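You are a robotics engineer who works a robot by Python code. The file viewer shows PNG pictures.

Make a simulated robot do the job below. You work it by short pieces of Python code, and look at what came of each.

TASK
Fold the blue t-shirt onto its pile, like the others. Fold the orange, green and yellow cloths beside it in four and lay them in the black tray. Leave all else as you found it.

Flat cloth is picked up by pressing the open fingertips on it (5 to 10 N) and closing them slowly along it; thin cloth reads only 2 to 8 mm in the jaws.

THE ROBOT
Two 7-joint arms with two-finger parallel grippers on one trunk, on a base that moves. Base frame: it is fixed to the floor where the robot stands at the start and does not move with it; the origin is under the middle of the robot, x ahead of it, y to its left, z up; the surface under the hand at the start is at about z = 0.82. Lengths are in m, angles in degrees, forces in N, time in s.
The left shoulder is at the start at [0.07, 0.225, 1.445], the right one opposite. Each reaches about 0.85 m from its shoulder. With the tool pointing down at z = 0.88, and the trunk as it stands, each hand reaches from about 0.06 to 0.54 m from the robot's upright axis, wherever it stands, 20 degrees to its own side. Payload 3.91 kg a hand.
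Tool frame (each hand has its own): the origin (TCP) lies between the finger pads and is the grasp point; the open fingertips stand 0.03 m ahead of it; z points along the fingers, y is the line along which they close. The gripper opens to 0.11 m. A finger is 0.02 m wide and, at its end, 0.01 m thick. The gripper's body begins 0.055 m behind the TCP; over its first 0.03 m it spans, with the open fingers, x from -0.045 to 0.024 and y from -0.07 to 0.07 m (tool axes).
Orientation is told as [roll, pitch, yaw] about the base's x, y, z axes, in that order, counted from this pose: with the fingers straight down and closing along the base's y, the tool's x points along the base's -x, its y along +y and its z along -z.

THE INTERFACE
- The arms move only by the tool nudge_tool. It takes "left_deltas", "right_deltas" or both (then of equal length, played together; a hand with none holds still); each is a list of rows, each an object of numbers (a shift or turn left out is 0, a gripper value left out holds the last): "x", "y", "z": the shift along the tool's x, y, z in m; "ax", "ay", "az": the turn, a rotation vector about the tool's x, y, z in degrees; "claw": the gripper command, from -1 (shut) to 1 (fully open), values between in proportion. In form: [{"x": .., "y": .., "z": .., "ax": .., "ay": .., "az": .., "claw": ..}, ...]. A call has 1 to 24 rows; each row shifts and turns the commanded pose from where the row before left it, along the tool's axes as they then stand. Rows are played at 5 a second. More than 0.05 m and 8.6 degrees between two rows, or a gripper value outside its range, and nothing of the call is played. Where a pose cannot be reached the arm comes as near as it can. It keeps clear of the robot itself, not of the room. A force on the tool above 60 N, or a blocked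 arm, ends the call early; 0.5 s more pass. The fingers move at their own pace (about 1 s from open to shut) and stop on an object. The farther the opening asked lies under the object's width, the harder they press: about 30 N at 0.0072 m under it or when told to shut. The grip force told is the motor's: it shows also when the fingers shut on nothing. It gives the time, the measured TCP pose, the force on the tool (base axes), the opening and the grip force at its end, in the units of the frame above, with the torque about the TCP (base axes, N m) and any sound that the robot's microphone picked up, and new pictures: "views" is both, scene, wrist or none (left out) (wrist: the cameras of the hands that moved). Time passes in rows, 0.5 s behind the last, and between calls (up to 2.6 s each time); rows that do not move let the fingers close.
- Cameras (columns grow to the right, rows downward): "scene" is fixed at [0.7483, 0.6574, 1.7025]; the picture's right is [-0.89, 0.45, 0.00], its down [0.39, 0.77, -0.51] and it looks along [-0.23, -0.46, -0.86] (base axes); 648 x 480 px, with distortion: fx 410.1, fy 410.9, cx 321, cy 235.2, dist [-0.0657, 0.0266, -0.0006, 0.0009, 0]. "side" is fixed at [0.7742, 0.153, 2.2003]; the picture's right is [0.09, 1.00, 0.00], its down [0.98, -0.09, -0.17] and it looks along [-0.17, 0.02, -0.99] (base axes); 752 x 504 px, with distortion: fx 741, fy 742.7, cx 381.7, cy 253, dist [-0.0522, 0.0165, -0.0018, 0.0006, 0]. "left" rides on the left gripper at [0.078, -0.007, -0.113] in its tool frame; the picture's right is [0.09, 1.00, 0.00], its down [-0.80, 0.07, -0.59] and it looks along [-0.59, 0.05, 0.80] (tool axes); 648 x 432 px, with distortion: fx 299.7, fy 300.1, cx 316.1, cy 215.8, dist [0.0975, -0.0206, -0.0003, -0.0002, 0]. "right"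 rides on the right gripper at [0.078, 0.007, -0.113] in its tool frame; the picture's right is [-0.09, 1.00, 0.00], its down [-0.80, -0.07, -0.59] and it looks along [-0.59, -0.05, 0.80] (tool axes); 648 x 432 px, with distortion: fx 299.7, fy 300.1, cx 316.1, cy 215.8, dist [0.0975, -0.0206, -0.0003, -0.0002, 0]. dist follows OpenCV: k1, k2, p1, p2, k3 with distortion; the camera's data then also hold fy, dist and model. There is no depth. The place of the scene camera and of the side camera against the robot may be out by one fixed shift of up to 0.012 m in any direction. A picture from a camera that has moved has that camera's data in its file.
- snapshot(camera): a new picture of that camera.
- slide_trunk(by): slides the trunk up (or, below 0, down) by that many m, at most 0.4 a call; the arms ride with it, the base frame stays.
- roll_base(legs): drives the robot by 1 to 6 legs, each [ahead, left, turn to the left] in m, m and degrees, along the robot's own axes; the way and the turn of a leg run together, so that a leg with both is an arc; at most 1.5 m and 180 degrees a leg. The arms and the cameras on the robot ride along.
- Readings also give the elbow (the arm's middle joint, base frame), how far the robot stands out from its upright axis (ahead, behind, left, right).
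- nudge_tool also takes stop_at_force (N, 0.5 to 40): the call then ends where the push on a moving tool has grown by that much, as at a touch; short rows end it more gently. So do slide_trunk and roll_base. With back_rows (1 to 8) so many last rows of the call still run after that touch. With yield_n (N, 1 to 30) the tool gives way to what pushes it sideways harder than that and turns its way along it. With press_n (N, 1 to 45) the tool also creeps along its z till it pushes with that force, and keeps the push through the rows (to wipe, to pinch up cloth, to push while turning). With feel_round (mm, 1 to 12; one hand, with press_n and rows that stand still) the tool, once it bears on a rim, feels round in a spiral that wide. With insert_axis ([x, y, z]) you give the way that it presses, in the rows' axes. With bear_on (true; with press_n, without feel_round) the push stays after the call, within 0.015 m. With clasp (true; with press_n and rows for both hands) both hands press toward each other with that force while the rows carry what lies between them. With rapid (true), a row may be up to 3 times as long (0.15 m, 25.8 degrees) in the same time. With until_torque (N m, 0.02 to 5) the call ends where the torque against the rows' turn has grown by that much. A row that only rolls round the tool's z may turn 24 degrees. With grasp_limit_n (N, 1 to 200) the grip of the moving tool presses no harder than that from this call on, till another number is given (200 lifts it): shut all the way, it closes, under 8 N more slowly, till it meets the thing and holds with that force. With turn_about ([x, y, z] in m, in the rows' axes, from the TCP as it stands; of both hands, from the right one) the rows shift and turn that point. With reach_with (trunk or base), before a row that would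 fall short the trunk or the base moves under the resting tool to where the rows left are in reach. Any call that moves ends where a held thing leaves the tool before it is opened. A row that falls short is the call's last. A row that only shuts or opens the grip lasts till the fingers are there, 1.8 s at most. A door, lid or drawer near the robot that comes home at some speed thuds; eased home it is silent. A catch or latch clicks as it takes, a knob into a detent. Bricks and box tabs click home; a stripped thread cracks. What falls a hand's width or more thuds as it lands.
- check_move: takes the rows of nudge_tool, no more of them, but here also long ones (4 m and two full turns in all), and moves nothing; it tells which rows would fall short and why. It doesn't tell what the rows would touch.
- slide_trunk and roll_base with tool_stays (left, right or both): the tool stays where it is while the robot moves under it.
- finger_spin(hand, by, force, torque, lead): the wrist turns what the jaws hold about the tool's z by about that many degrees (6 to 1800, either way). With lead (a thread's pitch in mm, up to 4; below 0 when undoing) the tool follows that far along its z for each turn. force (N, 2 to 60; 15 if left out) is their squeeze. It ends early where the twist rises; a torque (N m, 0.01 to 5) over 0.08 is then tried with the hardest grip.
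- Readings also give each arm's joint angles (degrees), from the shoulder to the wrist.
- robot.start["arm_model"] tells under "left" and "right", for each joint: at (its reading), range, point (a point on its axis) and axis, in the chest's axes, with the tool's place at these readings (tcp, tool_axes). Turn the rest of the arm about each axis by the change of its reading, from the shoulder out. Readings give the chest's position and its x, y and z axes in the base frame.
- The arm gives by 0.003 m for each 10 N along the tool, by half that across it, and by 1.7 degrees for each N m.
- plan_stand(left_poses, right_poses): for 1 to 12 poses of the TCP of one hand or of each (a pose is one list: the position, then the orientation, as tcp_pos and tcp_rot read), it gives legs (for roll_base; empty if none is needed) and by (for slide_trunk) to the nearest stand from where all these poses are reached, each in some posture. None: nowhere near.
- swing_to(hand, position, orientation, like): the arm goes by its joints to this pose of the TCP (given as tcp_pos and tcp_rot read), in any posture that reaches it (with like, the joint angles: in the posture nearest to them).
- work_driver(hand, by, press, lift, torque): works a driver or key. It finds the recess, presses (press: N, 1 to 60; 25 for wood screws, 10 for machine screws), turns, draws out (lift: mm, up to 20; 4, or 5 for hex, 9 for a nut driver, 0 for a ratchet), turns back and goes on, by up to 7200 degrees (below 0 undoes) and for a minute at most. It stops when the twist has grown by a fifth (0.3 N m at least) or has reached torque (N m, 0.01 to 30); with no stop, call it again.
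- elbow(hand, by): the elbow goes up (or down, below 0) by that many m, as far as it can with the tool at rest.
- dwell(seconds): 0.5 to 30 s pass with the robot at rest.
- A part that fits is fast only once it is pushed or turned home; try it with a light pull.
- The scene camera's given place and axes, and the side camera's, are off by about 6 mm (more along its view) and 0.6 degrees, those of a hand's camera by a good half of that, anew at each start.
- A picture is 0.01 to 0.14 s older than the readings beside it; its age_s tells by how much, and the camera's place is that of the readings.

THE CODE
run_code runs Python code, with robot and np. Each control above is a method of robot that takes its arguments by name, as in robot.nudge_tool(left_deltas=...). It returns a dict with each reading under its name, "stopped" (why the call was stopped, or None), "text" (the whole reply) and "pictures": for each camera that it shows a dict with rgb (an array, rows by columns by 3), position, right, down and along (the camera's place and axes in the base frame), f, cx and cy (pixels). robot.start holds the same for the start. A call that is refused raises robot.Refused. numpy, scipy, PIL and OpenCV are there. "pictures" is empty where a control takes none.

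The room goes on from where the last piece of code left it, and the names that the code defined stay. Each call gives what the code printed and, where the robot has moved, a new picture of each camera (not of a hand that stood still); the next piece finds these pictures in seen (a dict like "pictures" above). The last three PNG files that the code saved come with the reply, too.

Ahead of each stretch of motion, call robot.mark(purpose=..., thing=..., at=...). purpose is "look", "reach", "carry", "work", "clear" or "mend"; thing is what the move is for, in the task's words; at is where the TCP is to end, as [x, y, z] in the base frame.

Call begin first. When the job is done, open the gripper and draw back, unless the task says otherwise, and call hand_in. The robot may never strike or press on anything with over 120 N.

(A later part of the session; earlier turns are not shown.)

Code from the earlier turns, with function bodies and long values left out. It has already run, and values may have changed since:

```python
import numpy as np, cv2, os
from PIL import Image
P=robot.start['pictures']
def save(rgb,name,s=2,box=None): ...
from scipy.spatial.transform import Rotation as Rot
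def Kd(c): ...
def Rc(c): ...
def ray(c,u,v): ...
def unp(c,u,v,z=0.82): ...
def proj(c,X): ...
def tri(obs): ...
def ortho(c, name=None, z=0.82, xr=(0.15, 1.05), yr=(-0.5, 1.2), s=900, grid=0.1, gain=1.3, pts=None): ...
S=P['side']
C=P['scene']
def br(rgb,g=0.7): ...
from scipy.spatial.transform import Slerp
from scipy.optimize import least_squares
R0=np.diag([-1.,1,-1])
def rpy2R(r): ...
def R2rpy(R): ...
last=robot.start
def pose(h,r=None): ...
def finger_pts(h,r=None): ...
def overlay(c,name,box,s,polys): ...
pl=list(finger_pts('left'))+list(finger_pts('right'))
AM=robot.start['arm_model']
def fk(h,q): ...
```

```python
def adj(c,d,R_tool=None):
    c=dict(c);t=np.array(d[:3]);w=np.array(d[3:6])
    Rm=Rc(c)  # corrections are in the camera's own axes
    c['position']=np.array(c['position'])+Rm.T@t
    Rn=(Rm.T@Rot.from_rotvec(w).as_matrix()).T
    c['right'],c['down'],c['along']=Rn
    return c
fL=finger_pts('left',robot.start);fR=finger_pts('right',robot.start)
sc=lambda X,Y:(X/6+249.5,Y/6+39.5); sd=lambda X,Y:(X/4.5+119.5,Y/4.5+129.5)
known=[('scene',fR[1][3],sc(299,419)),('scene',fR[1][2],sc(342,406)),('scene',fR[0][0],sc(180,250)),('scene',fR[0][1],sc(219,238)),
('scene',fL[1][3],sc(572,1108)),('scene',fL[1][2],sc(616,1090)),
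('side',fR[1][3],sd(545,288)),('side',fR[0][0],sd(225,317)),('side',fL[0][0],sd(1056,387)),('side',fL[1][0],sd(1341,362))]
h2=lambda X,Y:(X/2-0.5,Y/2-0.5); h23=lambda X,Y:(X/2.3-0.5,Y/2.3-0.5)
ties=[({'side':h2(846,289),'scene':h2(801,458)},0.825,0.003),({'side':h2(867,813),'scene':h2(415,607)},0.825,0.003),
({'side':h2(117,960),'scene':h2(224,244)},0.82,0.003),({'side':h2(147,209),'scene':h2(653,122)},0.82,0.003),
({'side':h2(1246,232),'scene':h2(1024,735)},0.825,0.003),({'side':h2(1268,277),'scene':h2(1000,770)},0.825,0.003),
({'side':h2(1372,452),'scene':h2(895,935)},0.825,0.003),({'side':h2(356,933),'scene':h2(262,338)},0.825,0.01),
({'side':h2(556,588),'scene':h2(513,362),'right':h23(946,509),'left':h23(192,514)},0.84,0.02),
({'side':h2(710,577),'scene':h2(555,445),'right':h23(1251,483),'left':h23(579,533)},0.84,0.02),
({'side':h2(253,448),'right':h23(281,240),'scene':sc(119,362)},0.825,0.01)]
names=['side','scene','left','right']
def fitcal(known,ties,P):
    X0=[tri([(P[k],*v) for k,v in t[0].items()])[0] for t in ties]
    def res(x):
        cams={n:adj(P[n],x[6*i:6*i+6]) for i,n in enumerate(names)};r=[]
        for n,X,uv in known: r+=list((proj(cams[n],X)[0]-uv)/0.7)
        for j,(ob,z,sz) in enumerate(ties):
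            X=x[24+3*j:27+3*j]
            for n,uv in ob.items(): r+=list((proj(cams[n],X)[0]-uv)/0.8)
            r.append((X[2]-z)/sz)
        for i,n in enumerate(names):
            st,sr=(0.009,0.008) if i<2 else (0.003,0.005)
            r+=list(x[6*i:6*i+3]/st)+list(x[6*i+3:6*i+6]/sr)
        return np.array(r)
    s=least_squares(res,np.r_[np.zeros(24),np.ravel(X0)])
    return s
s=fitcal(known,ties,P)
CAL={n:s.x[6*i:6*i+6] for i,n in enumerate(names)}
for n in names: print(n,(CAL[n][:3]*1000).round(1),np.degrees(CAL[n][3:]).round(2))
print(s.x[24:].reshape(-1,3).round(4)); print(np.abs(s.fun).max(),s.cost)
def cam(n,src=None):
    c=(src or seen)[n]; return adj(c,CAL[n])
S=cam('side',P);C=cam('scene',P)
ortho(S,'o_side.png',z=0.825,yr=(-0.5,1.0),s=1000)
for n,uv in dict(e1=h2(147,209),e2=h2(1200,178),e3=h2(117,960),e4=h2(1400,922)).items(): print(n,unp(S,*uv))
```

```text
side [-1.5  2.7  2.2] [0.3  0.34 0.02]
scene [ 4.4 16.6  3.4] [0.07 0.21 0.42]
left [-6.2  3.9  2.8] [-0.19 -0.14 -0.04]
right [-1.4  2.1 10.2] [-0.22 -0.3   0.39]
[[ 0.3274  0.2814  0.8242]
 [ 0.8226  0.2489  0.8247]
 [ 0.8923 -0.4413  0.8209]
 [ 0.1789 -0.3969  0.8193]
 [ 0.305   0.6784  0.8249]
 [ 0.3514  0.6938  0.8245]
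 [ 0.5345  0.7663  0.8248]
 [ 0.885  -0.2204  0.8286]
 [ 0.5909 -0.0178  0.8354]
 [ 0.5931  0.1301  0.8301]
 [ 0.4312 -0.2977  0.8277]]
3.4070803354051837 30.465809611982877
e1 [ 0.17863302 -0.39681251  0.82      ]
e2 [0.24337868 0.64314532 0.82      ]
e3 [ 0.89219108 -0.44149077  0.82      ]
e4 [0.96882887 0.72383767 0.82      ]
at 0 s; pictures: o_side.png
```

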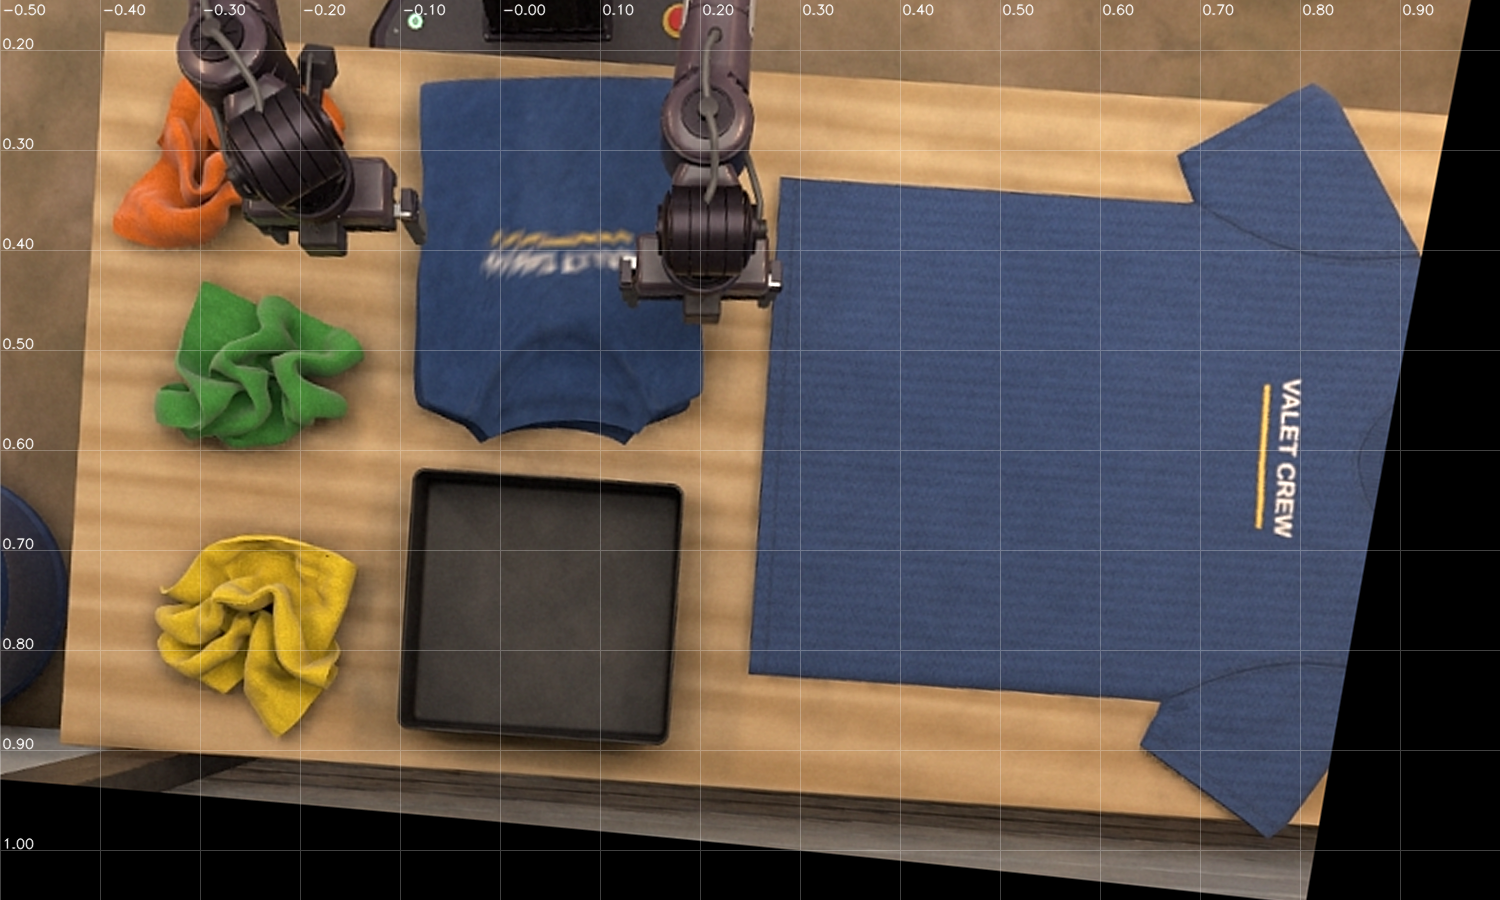

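```python
ties2=[({k:v for k,v in t[0].items() if k in('side','scene')},t[1],t[2]) for t in ties[:8]]
kn2=known+[('left',fL[0][1],h23(488,322)),('left',fL[0][0],h23(496,400)),('left',fL[1][1],h23(1000,368)),('left',fL[1][0],h23(972,440)),
('right',fR[0][1],h23(461,369)),('right',fR[0][0],h23(487,440)),('right',fR[1][1],h23(968,326)),('right',fR[1][0],h23(957,403))]
for k in kn2[10:]: print(k[0],proj(P[k[0]],k[1]).round(1),np.round(k[2],1))
s=fitcal(known,ties2,P)
CAL={n:s.x[6*i:6*i+6] for i,n in enumerate(names)}
for n in names: print(n,(CAL[n][:3]*1000).round(1),np.degrees(CAL[n][3:]).round(2))
print(np.abs(s.fun).max(),s.cost)
TA=-3.65; ZT=0.82
RT=Rot.from_euler('z',TA,degrees=True).as_matrix(); OT=np.array([0.204,0,0])
def W(u,v,h=0): return OT+RT@np.array([u,v,0])+np.array([0,0,ZT+h])
def T(p):
    q=RT.T@(np.array(p,float)-OT); return np.array([q[0],q[1],q[2]-ZT])
def Rt(yaw=0,tu=0,tv=0):
    # yaw in table frame; tu: fingers lean to point to +u (away), tv: to +v (left)
    ax=np.array([tv,-tu,0.])
    return RT@Rot.from_rotvec(np.radians(ax)).as_matrix()@Rot.from_euler('z',yaw,degrees=True).as_matrix()@R0
def tip(u,v,h,yaw=0,tu=0,tv=0):
    R=Rt(yaw,tu,tv); return W(u,v,h)-R[:,2]*0.03,R
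def ik(h,p,R,stand,q0=None,tries=4):
    # stand: (u,v,heading in table frame, chest z)
    Rb=RT@Rot.from_euler('z',stand[2],degrees=True).as_matrix(); o=W(stand[0],stand[1]);o[2]=stand[3];o=o+Rb@np.array([0.007,0,0])
    pc=Rb.T@(p-o);Rc_=Rb.T@R;rg=np.array(AM[h]['range']);best=None
    rng=np.random.default_rng(0)
    for t in range(tries):
        q=np.array(q0 if q0 is not None else [10,15,-5,85,5,-85,0.])+(rng.normal(0,25,7) if t else 0)
        q=np.clip(q,rg[:,0]+4,rg[:,1]-4);qr=q.copy()
        def f(q):
            a,b,_=fk(h,q);return np.r_[(a-pc)*1000,np.degrees(Rot.from_matrix(b.T@Rc_).as_rotvec())*2,(q-qr)*0.003]
        s=least_squares(f,q,bounds=(rg[:,0]+3,rg[:,1]-3),max_nfev=60)
        e=np.linalg.norm(s.fun[:6])
        if best is None or e<best[0]: best=(e,s.x,T(Rb@fk(h,s.x)[2][3]+o))
        if e<0.5:break
    return best
for stand in[(-0.17,0.62,0,1.38),(-0.207,0.62,0,1.34)]:
  print(stand)
  for nm,u,hh,tu in[('g1',0.215,0,0),('top1',0.36,0.27,0),('end1',0.08,0.01,30),('g2',0.31,0,0),('top2',0.1,0.26,0),('end2',0.32,0.01,-25)]:
    for h,v,yaw in(('left',0.933,-90),('right',0.308,90)):
        e,q,el=ik(h,*tip(u,v,hh,yaw,tu),stand);print(nm,h,round(e,1),q.round(0),el.round(2))
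```

```text
left [[211.  147.6]] [211.7 139.5]
left [[215.7 182.3]] [215.2 173.4]
left [[425.2 165.1]] [434.3 159.5]
left [[414.  197.3]] [422.1 190.8]
right [[209.8 164.2]] [199.9 159.9]
right [[220.8 196.4]] [211.2 190.8]
right [[424.2 146.4]] [420.4 141.2]
right [[419.2 181.2]] [415.6 174.7]
side [-5.1  0.3  4. ] [0.17 0.47 0.1 ]
scene [ 3.8 14.9  4.5] [-0.02  0.21  0.52]
left [ 0.  0. -0.] [0. 0. 0.]
right [-0. -0. -0.] [ 0. -0.  0.]
1.6601858895064412 7.671900008619025
(-0.17, 0.62, 0, 1.38)
g1 left 0.0 [ -6.   2.  23.  92. -56. -85. -57.] [-0.11  0.86  0.26]
g1 right 0.0 [ -6.   2.  22.  92. -56. -85. -57.] [-0.11  0.38  0.26]
top1 left 28.1 [  19.    4.   10.  105.   -0. -112. -101.] [0.02 0.87 0.28]
top1 right 28.2 [  19.    4.   10.  106.   -0. -112. -101.] [0.02 0.37 0.28]
end1 left 0.0 [-45.  71. -34. 118.  23. -31. -29.] [-0.16  1.12  0.47]
end1 right 0.0 [-45.  70. -34. 118.  23. -31. -30.] [-0.16  0.12  0.47]
g2 left 0.0 [ 11.   9.  14.  72. -51. -82. -54.] [-0.02  0.9   0.27]
g2 right 0.0 [ 11.   9.  14.  72. -50. -83. -55.] [-0.02  0.34  0.27]
top2 left 61.4 [ -21.   -9.   23.  141.   -1. -112. -114.] [-0.18  0.8   0.28]
top2 right 62.0 [ -21.   -9.   22.  141.   -0. -112. -114.] [-0.19  0.43  0.28]
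end2 left 0.0 [  34.    8.   11.   39.  -34. -100.  -70.] [0.09 0.89 0.33]
end2 right 0.0 [  34.    8.   11.   39.  -34. -100.  -70.] [0.08 0.35 0.33]
(-0.207, 0.62, 0, 1.34)
g1 left 0.0 [  0.  -3.  25.  94. -45. -94. -70.] [-0.11  0.84  0.22]
g1 right 0.0 [  0.  -3.  25.  94. -45. -94. -70.] [-0.11  0.4   0.22]
top1 left 34.3 [  28.    5.    9.  100.   -0. -112. -100.] [0.02 0.87 0.27]
top1 right 34.4 [  28.    5.    9.  100.   -0. -112. -100.] [0.02 0.37 0.27]
end1 left 0.0 [-37.  81. -36. 124.  17. -36. -18.] [-0.16  1.14  0.46]
end1 right 0.0 [-43.  79. -30. 124.  16. -36. -19.] [-0.17  0.1   0.46]
g2 left 0.0 [ 17.   6.  17.  71. -48. -89. -60.] [-0.03  0.88  0.24]
g2 right 0.0 [ 17.   6.  17.  71. -48. -90. -60.] [-0.03  0.36  0.24]
top2 left 72.4 [ -14.   -5.   20.  141.   -0. -112. -111.] [-0.19  0.82  0.23]
top2 right 72.9 [ -14.   -5.   20.  141.   -0. -112. -110.] [-0.19  0.41  0.23]
end2 left 0.0 [  42.    9.   10.   33.  -30. -102.  -73.] [0.08 0.89 0.31]
end2 right 0.0 [  42.    9.   10.   33.  -30. -102.  -72.] [0.08 0.35 0.31]
at 0 s; pictures: none, as the robot has not moved
```

```python
for stand in[(-0.18,0.62,0,1.445),(-0.18,0.62,0,1.39)]:
  print(stand)
  for nm,u,hh,tus in[('g1',0.24,0,[0]),('top1',0.38,0.27,[0,15,25]),('end1',0.11,0.01,[20,30]),('g2',0.34,0,[0]),('top2',0.13,0.26,[0,15,25]),('end2',0.35,0.01,[0,-15,-25])]:
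    for tu in tus:
      for tv in (0,-25):
        e,q,el=ik('left',*tip(u,0.933,hh,-90,tu,tv),stand,tries=2);print(nm,tu,tv,round(e,1),q.round(0),el.round(2))
e,q,el=ik('left',*tip(0.13,0.933,0.26,-90,0,0),(-0.18,0.62,0,1.39),q0=[0,90,-70,120,30,-90,0],tries=2);print(e,q,el)
```

```text
(-0.18, 0.62, 0, 1.445)
g1 0 0 0.0 [  1.  15.   5.  72. -46. -69. -52.] [-0.08  0.92  0.34]
g1 0 -25 0.0 [ 14.   9.  38.  49. -67. -71. -66.] [-0.02  0.91  0.34]
top1 0 0 2.2 [  26.    5.    9.   86.   -0. -112. -100.] [0.04 0.87 0.37]
top1 0 -25 15.5 [  33.   -6.   35.   82.    0. -112. -115.] [0.07 0.82 0.38]
top1 15 0 0.0 [  21.   -5.   24.   97.  -34. -102.  -81.] [0.02 0.83 0.35]
top1 15 -25 0.0 [  37.  -16.   54.   89.  -27. -111. -106.] [0.08 0.78 0.4 ]
top1 25 0 0.0 [ 15.  -7.  27. 103. -44. -92. -74.] [-0.01  0.82  0.34]
top1 25 -25 0.0 [ 20.  44.  -1.  86. -81. -21.  -4.] [-0.01  1.05  0.43]
end1 20 0 0.0 [-37.  43. -13. 103. -12. -37. -39.] [-0.23  1.05  0.44]
end1 20 -25 0.0 [-32.  26.  16.  87. -55. -16. -47.] [-0.23  0.98  0.39]
end1 30 0 0.0 [-37.  51. -27. 102.   9. -27. -39.] [-0.21  1.07  0.46]
end1 30 -25 0.0 [-39.  33.   7.  89. -36.  -1. -46.] [-0.25  1.01  0.42]
g2 0 0 0.0 [ 23.  16.  -4.  46. -39. -64. -56.] [0.03 0.93 0.37]
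g2 0 -25 0.0 [ 34.  14.  32.  20. -37. -66. -90.] [0.07 0.93 0.4 ]
top2 0 0 7.7 [ -21.   -7.   19.  137.   -0. -112. -110.] [-0.19  0.81  0.34]
top2 0 -25 35.4 [ -13.  -20.   31.  135.   17. -112. -139.] [-0.16  0.75  0.34]
top2 15 0 0.0 [ -30.   17.    0.  141.   68. -104. -145.] [-0.23  0.93  0.37]
top2 15 -25 21.3 [ -14.  -20.   31.  136.   40. -112. -160.] [-0.16  0.75  0.34]
top2 25 0 8.6 [-41.  37.  34. 141. -81. -41.   5.] [-0.25  1.04  0.44]
top2 25 -25 0.0 [-44.  32.  45. 130. -81. -11.  -7.] [-0.27  1.02  0.44]
end2 0 0 0.0 [ 25.  15.  -3.  45. -39. -65. -57.] [0.03 0.92 0.37]
end2 0 -25 0.0 [ 36.  15.  31.  19. -37. -67. -89.] [0.08 0.93 0.41]
end2 -15 0 0.0 [ 45.   9.   1.  13. -10. -73. -88.] [0.12 0.89 0.43]
end2 -15 -25 14.7 [  46.   13.   32.    7.   -0.  -73. -118.] [0.12 0.92 0.44]
end2 -25 0 18.3 [ 48.   7.   2.   7.  -0. -73. -97.] [0.13 0.88 0.44]
end2 -25 -25 32.1 [  47.   12.   27.    7.   -0.  -74. -114.] [0.12 0.92 0.44]
(-0.18, 0.62, 0, 1.39)
g1 0 0 0.0 [  0.   7.  18.  83. -55. -82. -53.] [-0.09  0.89  0.27]
g1 0 -25 0.0 [ 18.  -7.  60.  69. -60. -96. -84.] [-0.    0.82  0.29]
top1 0 0 20.4 [  26.    5.    9.   95.   -0. -112. -100.] [0.04 0.87 0.31]
top1 0 -25 33.2 [  32.   -8.   33.   92.   -0. -112. -113.] [0.07 0.81 0.33]
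top1 15 0 0.0 [  24.   -5.   22.  101.  -25. -110.  -88.] [0.03 0.83 0.31]
top1 15 -25 10.3 [  32.  -13.   39.   97.   -0. -112. -120.] [0.06 0.79 0.33]
top1 25 0 0.0 [  19.   -8.   25.  108.  -28. -101.  -88.] [0.01 0.81 0.29]
top1 25 -25 0.0 [  36.  -20.   51.  101.  -11. -110. -120.] [0.07 0.76 0.35]
end1 20 0 0.0 [-44.  51.  -8. 115. -17. -40. -28.] [-0.22  1.08  0.42]
end1 20 -25 0.0 [-40.  35.  16. 100. -54. -13. -34.] [-0.25  1.02  0.37]
end1 30 0 0.0 [-43.  61. -23. 114.  10. -32. -32.] [-0.2   1.1   0.45]
end1 30 -25 0.0 [-46.  31.  17. 101. -44.  -6. -43.] [-0.28  1.    0.38]
g2 0 0 0.0 [ 20.  13.   6.  59. -47. -76. -54.] [0.01 0.91 0.3 ]
g2 0 -25 0.0 [ 32.  15.  30.  32. -63. -71. -63.] [0.06 0.93 0.34]
top2 0 0 34.7 [ -18.   -7.   19.  141.   -0. -112. -110.] [-0.18  0.82  0.28]
top2 0 -25 52.7 [ -13.  -20.   30.  141.   15. -112. -135.] [-0.15  0.75  0.29]
top2 15 0 32.0 [ -24.   28.   -0.  141.   71. -112. -140.] [-0.2   0.99  0.32]
top2 15 -25 40.1 [ -12.  -20.   30.  141.   33. -112. -152.] [-0.15  0.75  0.29]
top2 25 0 35.7 [ -24.   21.    4.  141.   81. -112. -158.] [-0.2   0.95  0.31]
top2 25 -25 36.8 [ -13.  -20.   30.  141.   49. -112. -168.] [-0.15  0.75  0.29]
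end2 0 0 0.0 [ 21.  13.   7.  59. -48. -78. -54.] [0.02 0.91 0.31]
end2 0 -25 0.0 [ 33.  15.  31.  32. -62. -73. -64.] [0.07 0.93 0.34]
end2 -15 0 0.0 [ 35.  10.   7.  37. -35. -88. -68.] [0.08 0.9  0.34]
end2 -15 -25 0.0 [  46.   14.   31.   15.  -18.  -86. -100.] [0.11 0.93 0.38]
end2 -25 0 1.5 [ 53.   8.   2.   7.  -0. -84. -98.] [0.14 0.88 0.41]
end2 -25 -25 15.1 [  51.   13.   26.    7.   -0.  -85. -113.] [0.13 0.92 0.4 ]
34.68630333135931 [-1.84115904e+01 -6.76813570e+00  1.94254362e+01  1.41000000e+02
 -1.33532091e-01 -1.12000000e+02 -1.10417223e+02] [-0.1828603   0.81593023  0.28080612]
at 0 s; pictures: none, as the robot has not moved
```

```python
from scipy.interpolate import PchipInterpolator
GAP={'left':0.11,'right':0.11}
def claw(g): return float(np.clip(2*g/0.11-1,-1,1))
def sample(wps,step=0.035,astep=7.0,ease=True,nmin=2,n=None,start=None,linear=False):
    # wps: {hand:[(pos,R,gap or None),...]} same length for both hands
    seq={}
    for h,w in wps.items():
        p,R=start[h][:2] if start else pose(h); g=start[h][2] if start else GAP[h]; l=[(p,R,g)]
        for x in w:
            if len(x)>2 and x[2] is not None: g=x[2]
            l.append((np.array(x[0],float),x[1],g))
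        seq[h]=l
    m=len(next(iter(seq.values())))
    cost=[max(1e-3,max(max(np.linalg.norm(l[i+1][0]-l[i][0])/step,np.degrees(Rot.from_matrix(l[i][1].T@l[i+1][1]).magnitude())/astep) for l in seq.values())) for i in range(m-1)]
    t=np.r_[0,np.cumsum(cost)]
    N=n or max(nmin,int(np.ceil(t[-1]+(1.4 if ease else 0))))
    while True:
        w=np.ones(N)
        if ease and N>=5: w[0]=0.55;w[-1]=0.4;w[-2]=0.75
        ts=np.minimum(np.cumsum(w)/w.sum()*t[-1],t[-1]);out={};ok=True
        for h,l in seq.items():
            Pp=np.array([x[0] for x in l])
            pp=np.stack([np.interp(ts,t,Pp[:,k]) for k in range(3)],1) if linear or m==2 else PchipInterpolator(t,Pp)(ts)
            RR=Slerp(t,Rot.from_matrix([x[1] for x in l]))(ts).as_matrix()
            gg=np.interp(ts,t,[x[2] for x in l])
            out[h]=[l[0]]+list(zip(pp,RR,gg))
            for a,b in zip(out[h][:-1],out[h][1:]):
                if np.linalg.norm(a[0]-b[0])>0.0495 or np.degrees(Rot.from_matrix(a[1].T@b[1]).magnitude())>8.5: ok=False
        if ok: return out
        N+=1
def torows(l):
    rows=[]
    for a,b in zip(l[:-1],l[1:]):
        d=a[1].T@(b[0]-a[0]);w=np.degrees(Rot.from_matrix(a[1].T@b[1]).as_rotvec())
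        rows.append(dict(x=float(d[0]),y=float(d[1]),z=float(d[2]),ax=float(w[0]),ay=float(w[1]),az=float(w[2]),claw=claw(b[2])))
    return rows
def show(r=None):
    r=r or last
    for h in('left','right'):
        p,R=pose(h,r)
        print(h,'tip(T)',T(p+R[:,2]*0.03).round(4),'rot',r[h+'_tcp_rot'],'F',r[h+'_force'],'gap',r[h+'_finger_gap'],r[h+'_finger_force'],'q',np.round(r[h+'_joint angles']).astype(int).tolist(),'elb h',round(r[h+'_elbow'][2]-ZT,2))
    print('t',r['time_s'],'stopped',r['stopped'],'base',r['robot x, y, heading'],'chest z',r['chest position'][2])
def upd(r):
    global last
    last={**last,**r}; return r
def chk(wps,**kw):
    o=sample(wps,**kw);N=len(next(iter(o.values())))-1
    if N>24:
        idx=np.unique(np.linspace(0,N,25).round().astype(int));o={h:[l[i] for i in idx] for h,l in o.items()}
    r=robot.check_move(**{h+'_deltas':torows(l) for h,l in o.items()});print('rows',N,r['text'][:900]);return r
def go(wps,opts={},quiet=False,hold=0,**kw):
    o=sample(wps,**kw);rows={h:torows(l)+[{}]*0 for h,l in o.items()}
    for h in rows: rows[h]+=[dict(claw=rows[h][-1]['claw'])]*hold
    N=len(next(iter(rows.values())));k=int(np.ceil(N/24));cuts=np.linspace(0,N,k+1).round().astype(int)
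    for a,b in zip(cuts[:-1],cuts[1:]):
        r=upd(robot.nudge_tool(**{h+'_deltas':v[a:b] for h,v in rows.items()},**opts))
        for h in rows: GAP[h]=(rows[h][b-1]['claw']+1)*0.055
        if r['stopped']: print('STOPPED',r['text']);break
    if not quiet:
        print('rows',N);show()
        ex=[l for l in r['text'].split('\n') if not any(l.startswith(s) for s in('time_s','left_','right_','trunk travel','robot x','stands out','chest'))]
        if ex: print(ex)
    return r
def drive(u,v,hd=0,**kw):
    x,y,th=last['robot x, y, heading'];tg=W(u,v);dth=TA+hd-th
    d=Rot.from_euler('z',-(th+dth/2),degrees=True).apply([tg[0]-x,tg[1]-y,0])
    if abs(dth)>1e-3: d=d*(np.radians(dth)/2)/np.sin(np.radians(dth)/2)
    r=upd(robot.roll_base(legs=[[float(d[0]),float(d[1]),float(dth)]],**kw));print('base T',T(r['robot x, y, heading'][:2]+[ZT]).round(3));show();return r
def mark(p,t,at): robot.mark(purpose=p,thing=t,at=[float(x) for x in at])
mark('reach','blue t-shirt',W(0.215,0.93,0.1))
r=drive(-0.185,0.62);print(r['text'])
```

```text
base T [-0.181  0.629  0.   ]
left tip(T) [0.2849 0.8205 0.0986] rot [0.0, 0.1, -3.5] F [0.5, 1.0, -1.1] gap 0.11 0.1 q [3, 0, -6, 89, 6, -92, 0] elb h 0.33
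right tip(T) [0.2456 0.5128 0.1675] rot [0.0, 0.1, -3.4] F [-0.3, 0.8, -1.3] gap 0.11 0.0 q [-1, -5, -10, 103, -22, -104, 31] elb h 0.33
t 4.0 stopped None base [0.0631, 0.6397, -3.4] chest z 1.4448
time_s: 4.0
left_tcp_pos: [0.5406, 0.8007, 0.9486]
left_tcp_rot: [0.0, 0.1, -3.5]
left_force: [0.5, 1.0, -1.1]
left_torque: [-0.21, 0.14, 0.0]
left_finger_gap: 0.11
left_finger_force: 0.1
left_joint angles: [3.3, -0.1, -5.9, 88.9, 6.2, -92.0, -0.4]
left_elbow: [0.181, 0.852, 1.147]
right_tcp_pos: [0.4818, 0.4961, 1.0175]
right_tcp_rot: [0.0, 0.1, -3.4]
right_force: [-0.3, 0.8, -1.3]
right_torque: [-0.08, 0.05, 0.06]
right_finger_gap: 0.11
right_finger_force: 0.0
right_joint angles: [-1.1, -5.0, -9.8, 103.3, -21.8, -104.0, 31.0]
right_elbow: [0.134, 0.436, 1.146]
trunk travel left (down, up): [-0.94, 0.0]
robot x, y, heading: [0.0631, 0.6397, -3.4]
stands out: [0.51, 0.26, 0.28, 0.29]
chest position: [0.0654, 0.6345, 1.4448]
chest axes: [[0.9983, -0.0584, -0.0029], [0.0584, 0.9983, 0.0012], [0.0028, -0.0014, 1.0]]
at 4 s; pictures: scene, right, left, side
```

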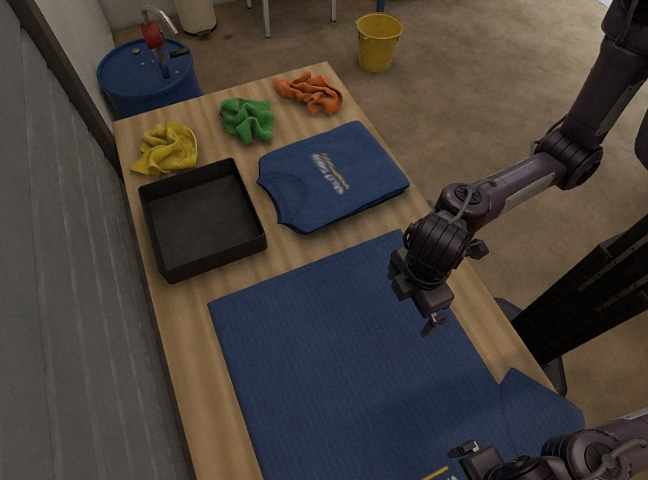

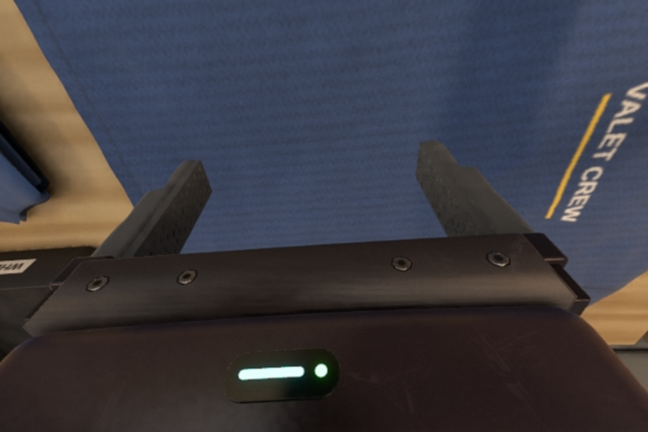

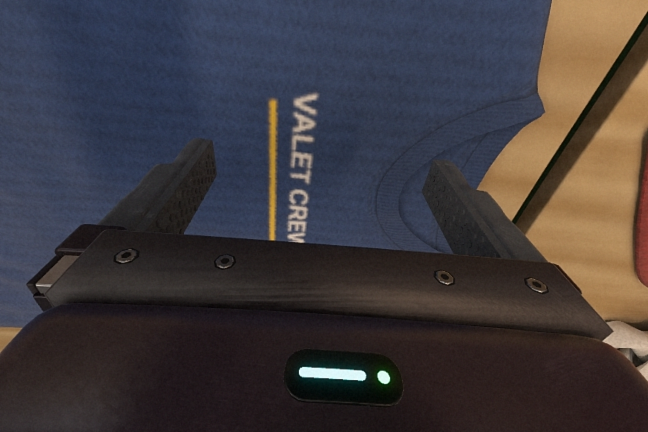

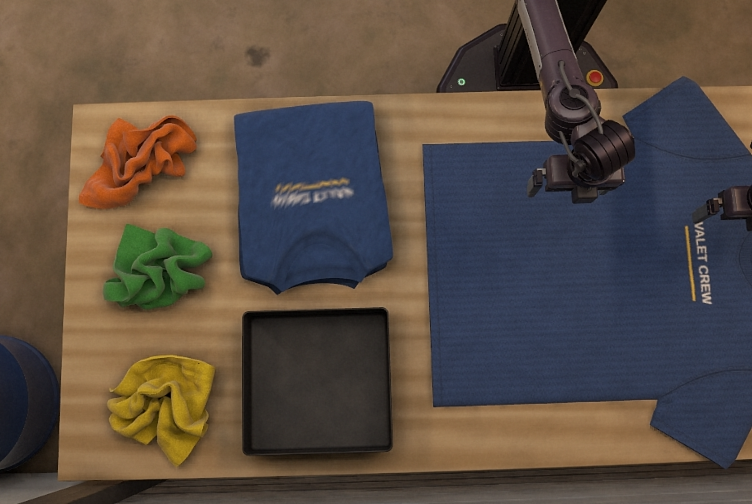

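```python
REF={k:dict(v) for k,v in seen.items()}
def om(c,name=None,h=0.003,ur=(-0.05,0.78),vr=(-0.45,1.1),s=950,grid=0.1,g=0.75,pts=None,lab=True):
    Wd=int((vr[1]-vr[0])*s);H=int((ur[1]-ur[0])*s)
    vv,uu=np.meshgrid(vr[0]+np.arange(Wd)/s,ur[0]+np.arange(H)/s)
    X=np.stack([uu.ravel(),vv.ravel(),np.zeros(uu.size)],1)@RT.T+OT+[0,0,ZT+h]
    uv=proj(c,X).astype(np.float32)
    im=br(cv2.remap(c['rgb'],uv[:,0].reshape(H,Wd),uv[:,1].reshape(H,Wd),cv2.INTER_CUBIC),g)
    if grid:
        ov=im.copy();xs=np.arange(np.ceil(ur[0]/grid-1e-6)*grid,ur[1],grid);ys=np.arange(np.ceil(vr[0]/grid-1e-6)*grid,vr[1],grid)
        for x in xs: r=int(round((x-ur[0])*s));cv2.line(ov,(0,r),(Wd,r),(255,255,255),1)
        for y in ys: r=int(round((y-vr[0])*s));cv2.line(ov,(r,0),(r,H),(255,255,255),1)
        im=cv2.addWeighted(im,0.78,ov,0.22,0)
        for x in xs: r=int(round((x-ur[0])*s));cv2.putText(im,'%.2f'%x,(2,r-2),0,0.45,(255,255,255),1,cv2.LINE_AA)
        for y in ys: r=int(round((y-vr[0])*s));cv2.putText(im,'%.2f'%y,(r+2,14),0,0.45,(255,255,255),1,cv2.LINE_AA)
    if pts is not None:
        for p in pts: cv2.circle(im,(int(round((p[1]-vr[0])*s)),int(round((p[0]-ur[0])*s))),4,(255,0,0),-1)
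    if name: Image.fromarray(im).save(name)
    return im
def UT(c,u,v,h=0.003): return T(unp(c,u,v,ZT+h))
om(cam('side'),'a.png',vr=(-0.45,1.05),s=1000)
om(cam('left'),'b.png',ur=(0.15,0.75),vr=(0.55,1.35),s=1300,grid=0.05)
save(br(seen['left']['rgb']),'c.png',4,(360,0,648,400))
for n,uv in dict(bar0=(273,99),necktip=(544,112)).items(): print(n,UT(cam('left'),*uv,0.005))
print(UT(cam('side'),686,226,0.005),UT(cam('side'),694.5,300.5,0.005),UT(cam('right'),609,94,0.005),UT(cam('right'),548,218,0.005))
```

```text
bar0 [0.27598647 0.78611459 0.005     ]
necktip [0.2700193 0.9903797 0.005    ]
[0.2832128 0.78566   0.005    ] [0.4261853  0.78731176 0.005     ] [0.2768776 0.7820848 0.005    ] [0.42035423 0.7822039  0.005     ]
at 4 s; pictures: a.png, b.png, c.png
```

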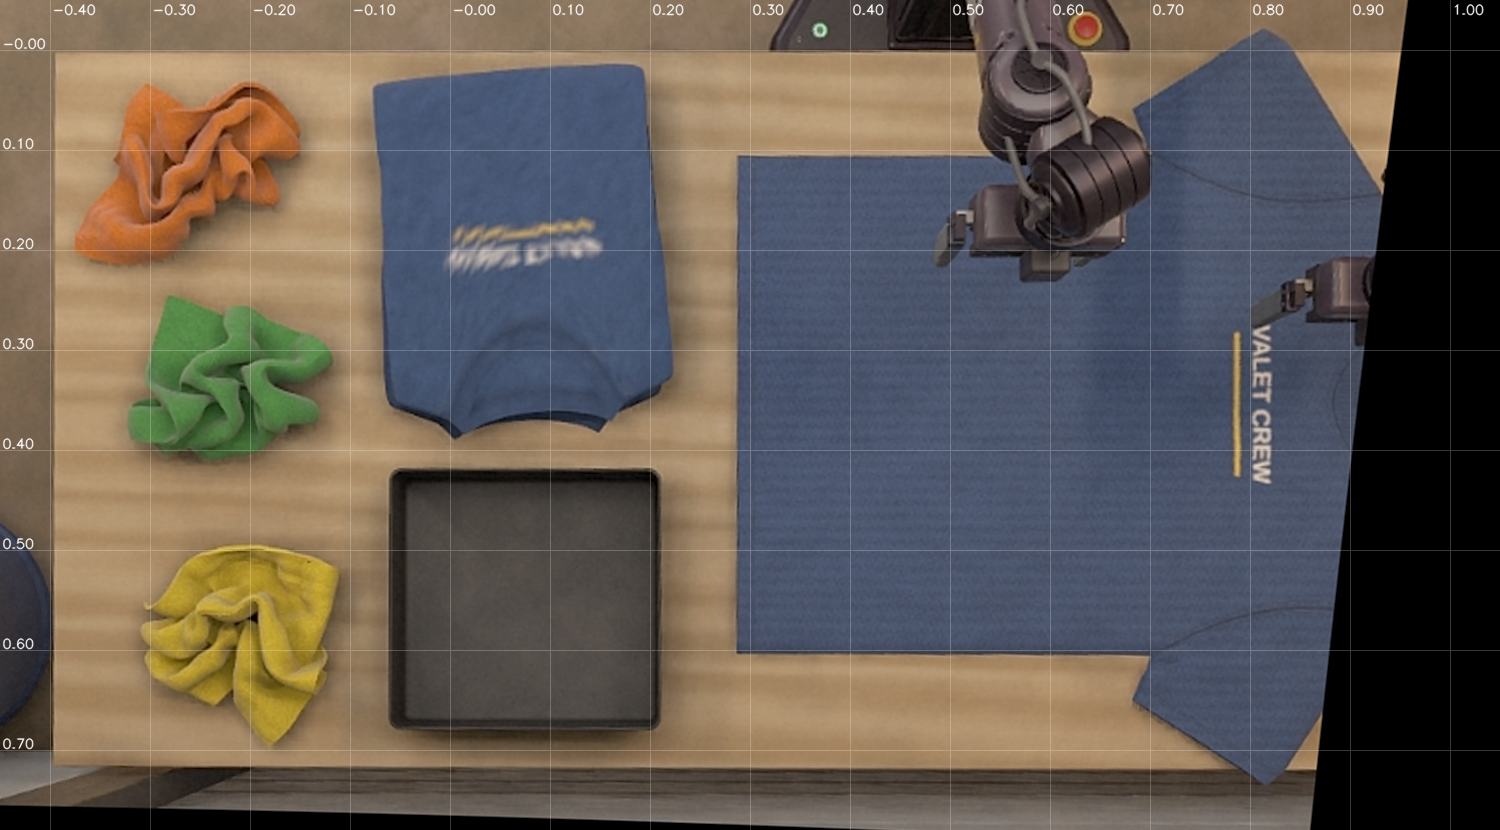

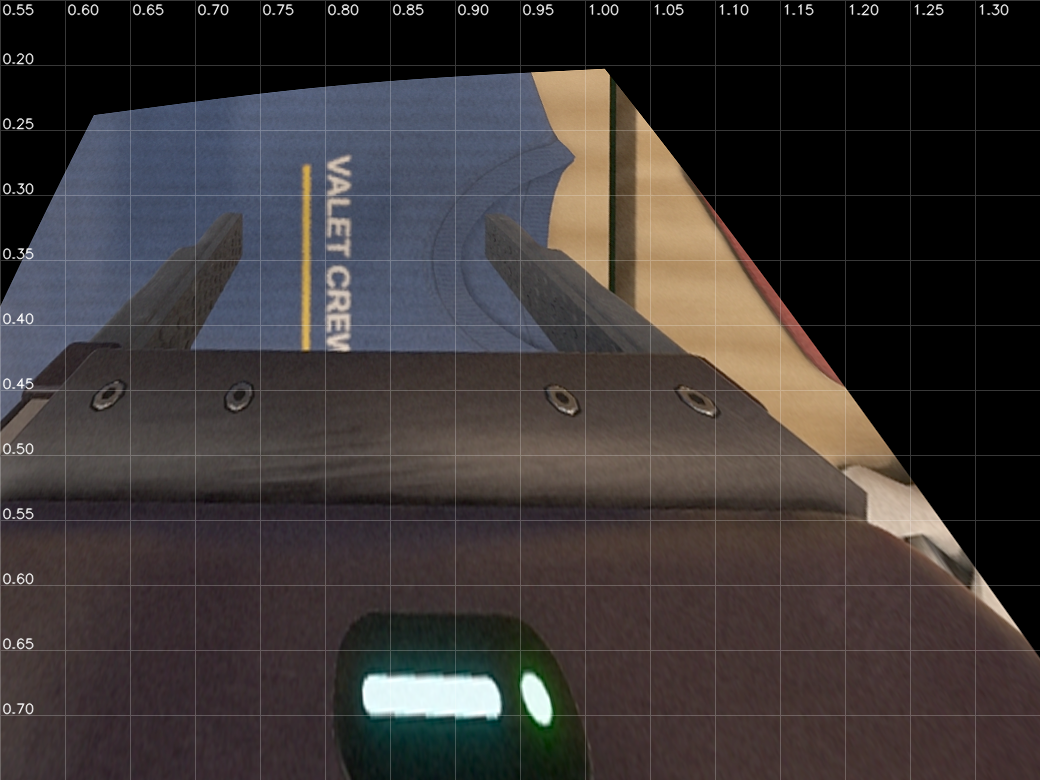

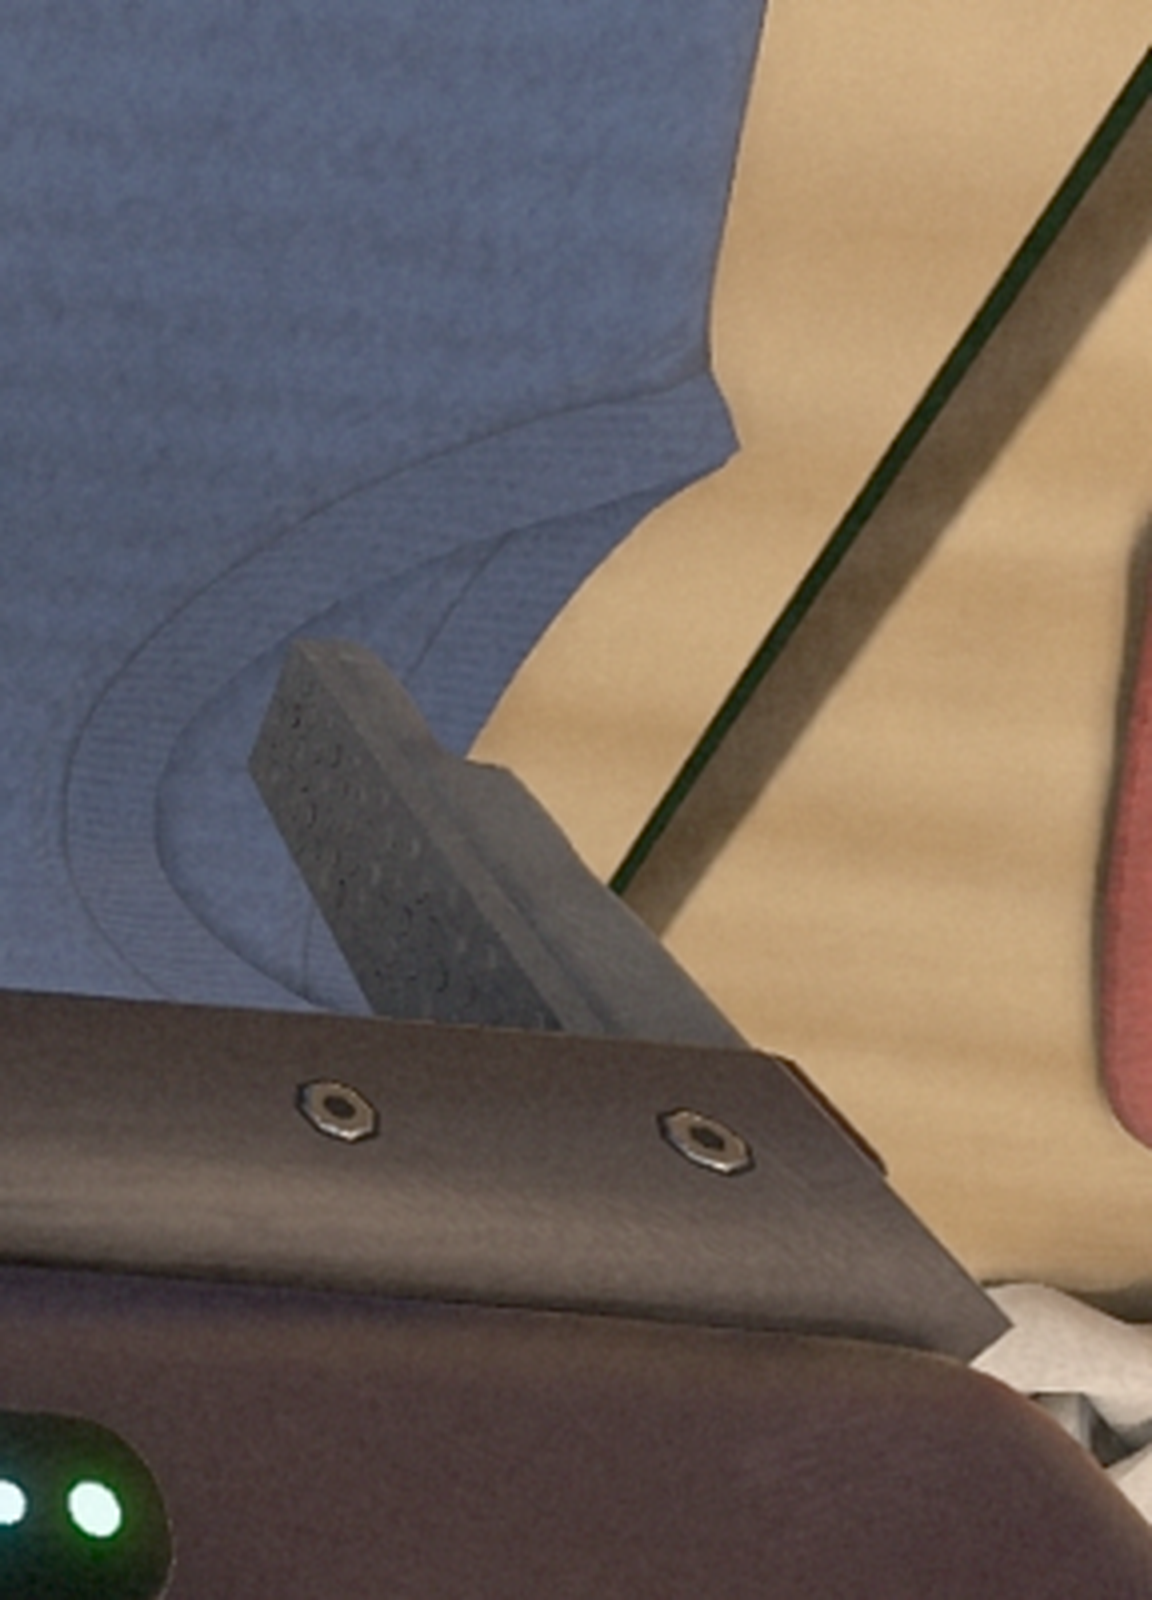

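```python
wp={'left':[(*tip(0.214,0.937,0.02,-90),0.06)],'right':[(*tip(0.214,0.308,0.02,90),0.06)]}
c=chk(wp)
print({k:v for k,v in c.items() if k not in('text','pictures')})
```

```text
rows 15 right hand would fall short: row 2, 3, 4, 5, 6, 7, 8, 9, 10, 11, 12, 13, 15 (row 2: the arm would meet the robot's body; short by 0.019 m and 7.0 degrees; another posture of the arm reaches the last pose; with reach_with the robot looks for a place from which the rows are in reach)
{'stopped': None, 'right hand would fall short': "row 2, 3, 4, 5, 6, 7, 8, 9, 10, 11, 12, 13, 15 (row 2: the arm would meet the robot's body; short by 0.019 m and 7.0 degrees; another posture of the arm reaches the last pose; with reach_with the robot looks for a place from which the rows are in reach)"}
at 4 s; pictures: scene, side
```

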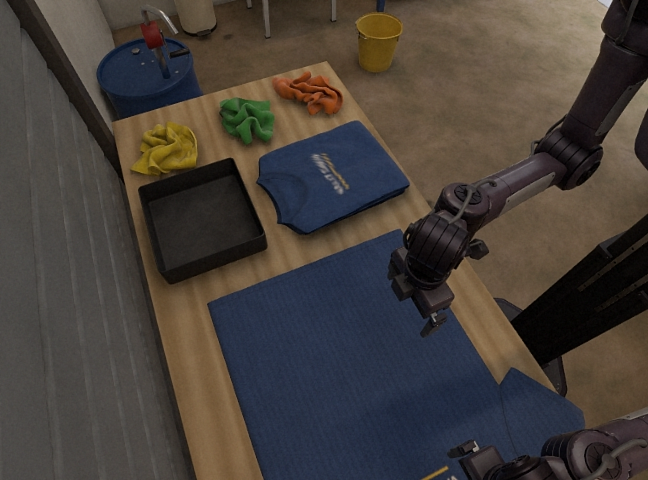

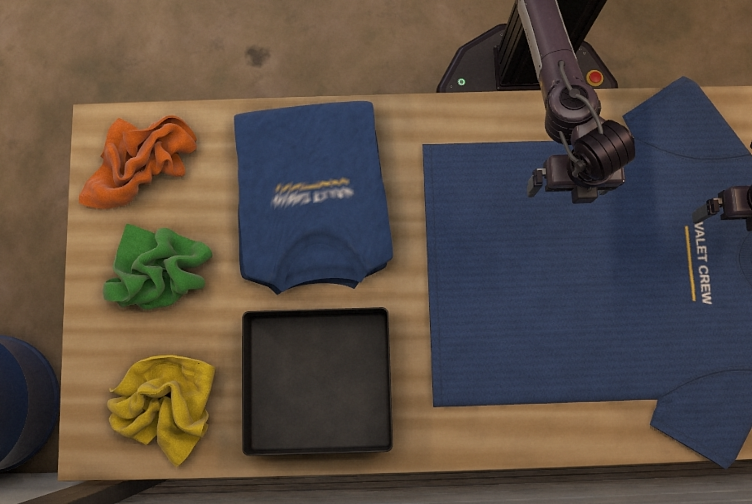

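```python
def chkl(wps):
    # coarse check with long rows
    d={}
    for h,w in wps.items():
        p,R=pose(h);d[h+'_deltas']=torows([(p,R,GAP[h])]+[(x[0],x[1],GAP[h]) for x in w])
    r=robot.check_move(**d);print(r['text'][:900]);return r
wp={'left':[(*tip(0.26,0.86,0.08,-25),0.09),(*tip(0.214,0.937,0.02,-90),0.06)],'right':[(*tip(0.235,0.43,0.085,5),0.09),(*tip(0.214,0.308,0.02,90),0.06)]}
c=chk(wp)
fold=[(0.25,0.12,5),(0.36,0.27,12),(0.25,0.15,15),(0.13,0.012,30)]
w2={'left':wp['left']+[tip(u,0.937,h,-90,t) for u,h,t in fold],'right':wp['right']+[tip(u,0.308,h,90,t) for u,h,t in fold]}
c=chkl(w2)
```

```text
rows 18 every row is in reach
every row is in reach
at 4 s; pictures: scene, side
```

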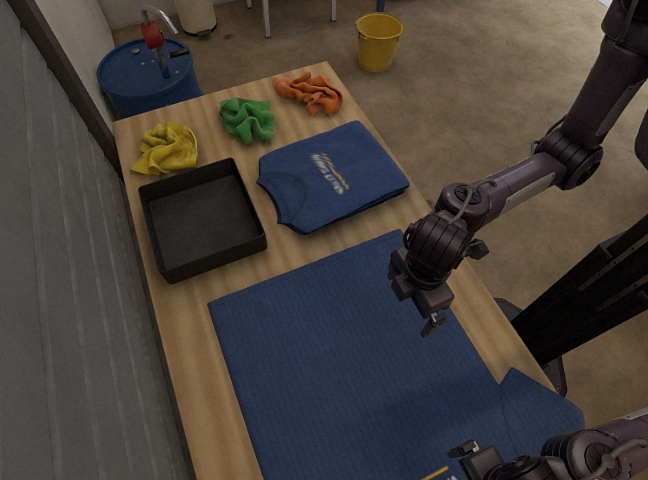

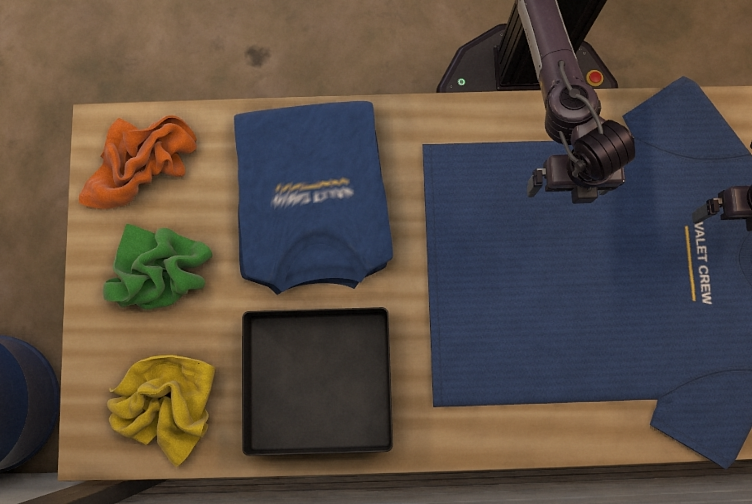

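```python
mark('reach','blue t-shirt',wp['left'][-1][0])
r=go(wp)
```

```text
rows 18
left tip(T) [0.213  0.938  0.0201] rot [0.0, -0.2, -93.4] F [0.3, 0.2, 0.2] gap 0.0599 0.1 q [-5, 8, 14, 83, -42, -76, -62] elb h 0.33
right tip(T) [0.2132 0.3088 0.021 ] rot [0.3, 0.2, 86.2] F [-0.1, 0.6, -1.6] gap 0.0613 0.0 q [-2, 21, 4, 79, -62, -66, -33] elb h 0.34
t 8.7 stopped None base [0.0632, 0.64, -3.3] chest z 1.4448
["left joints allow a turn about the tool's z of: [180.0, -170.0]", "right joints allow a turn about the tool's z of: [240.0, -180.0]"]
at 9 s; pictures: scene, right, left, side
```

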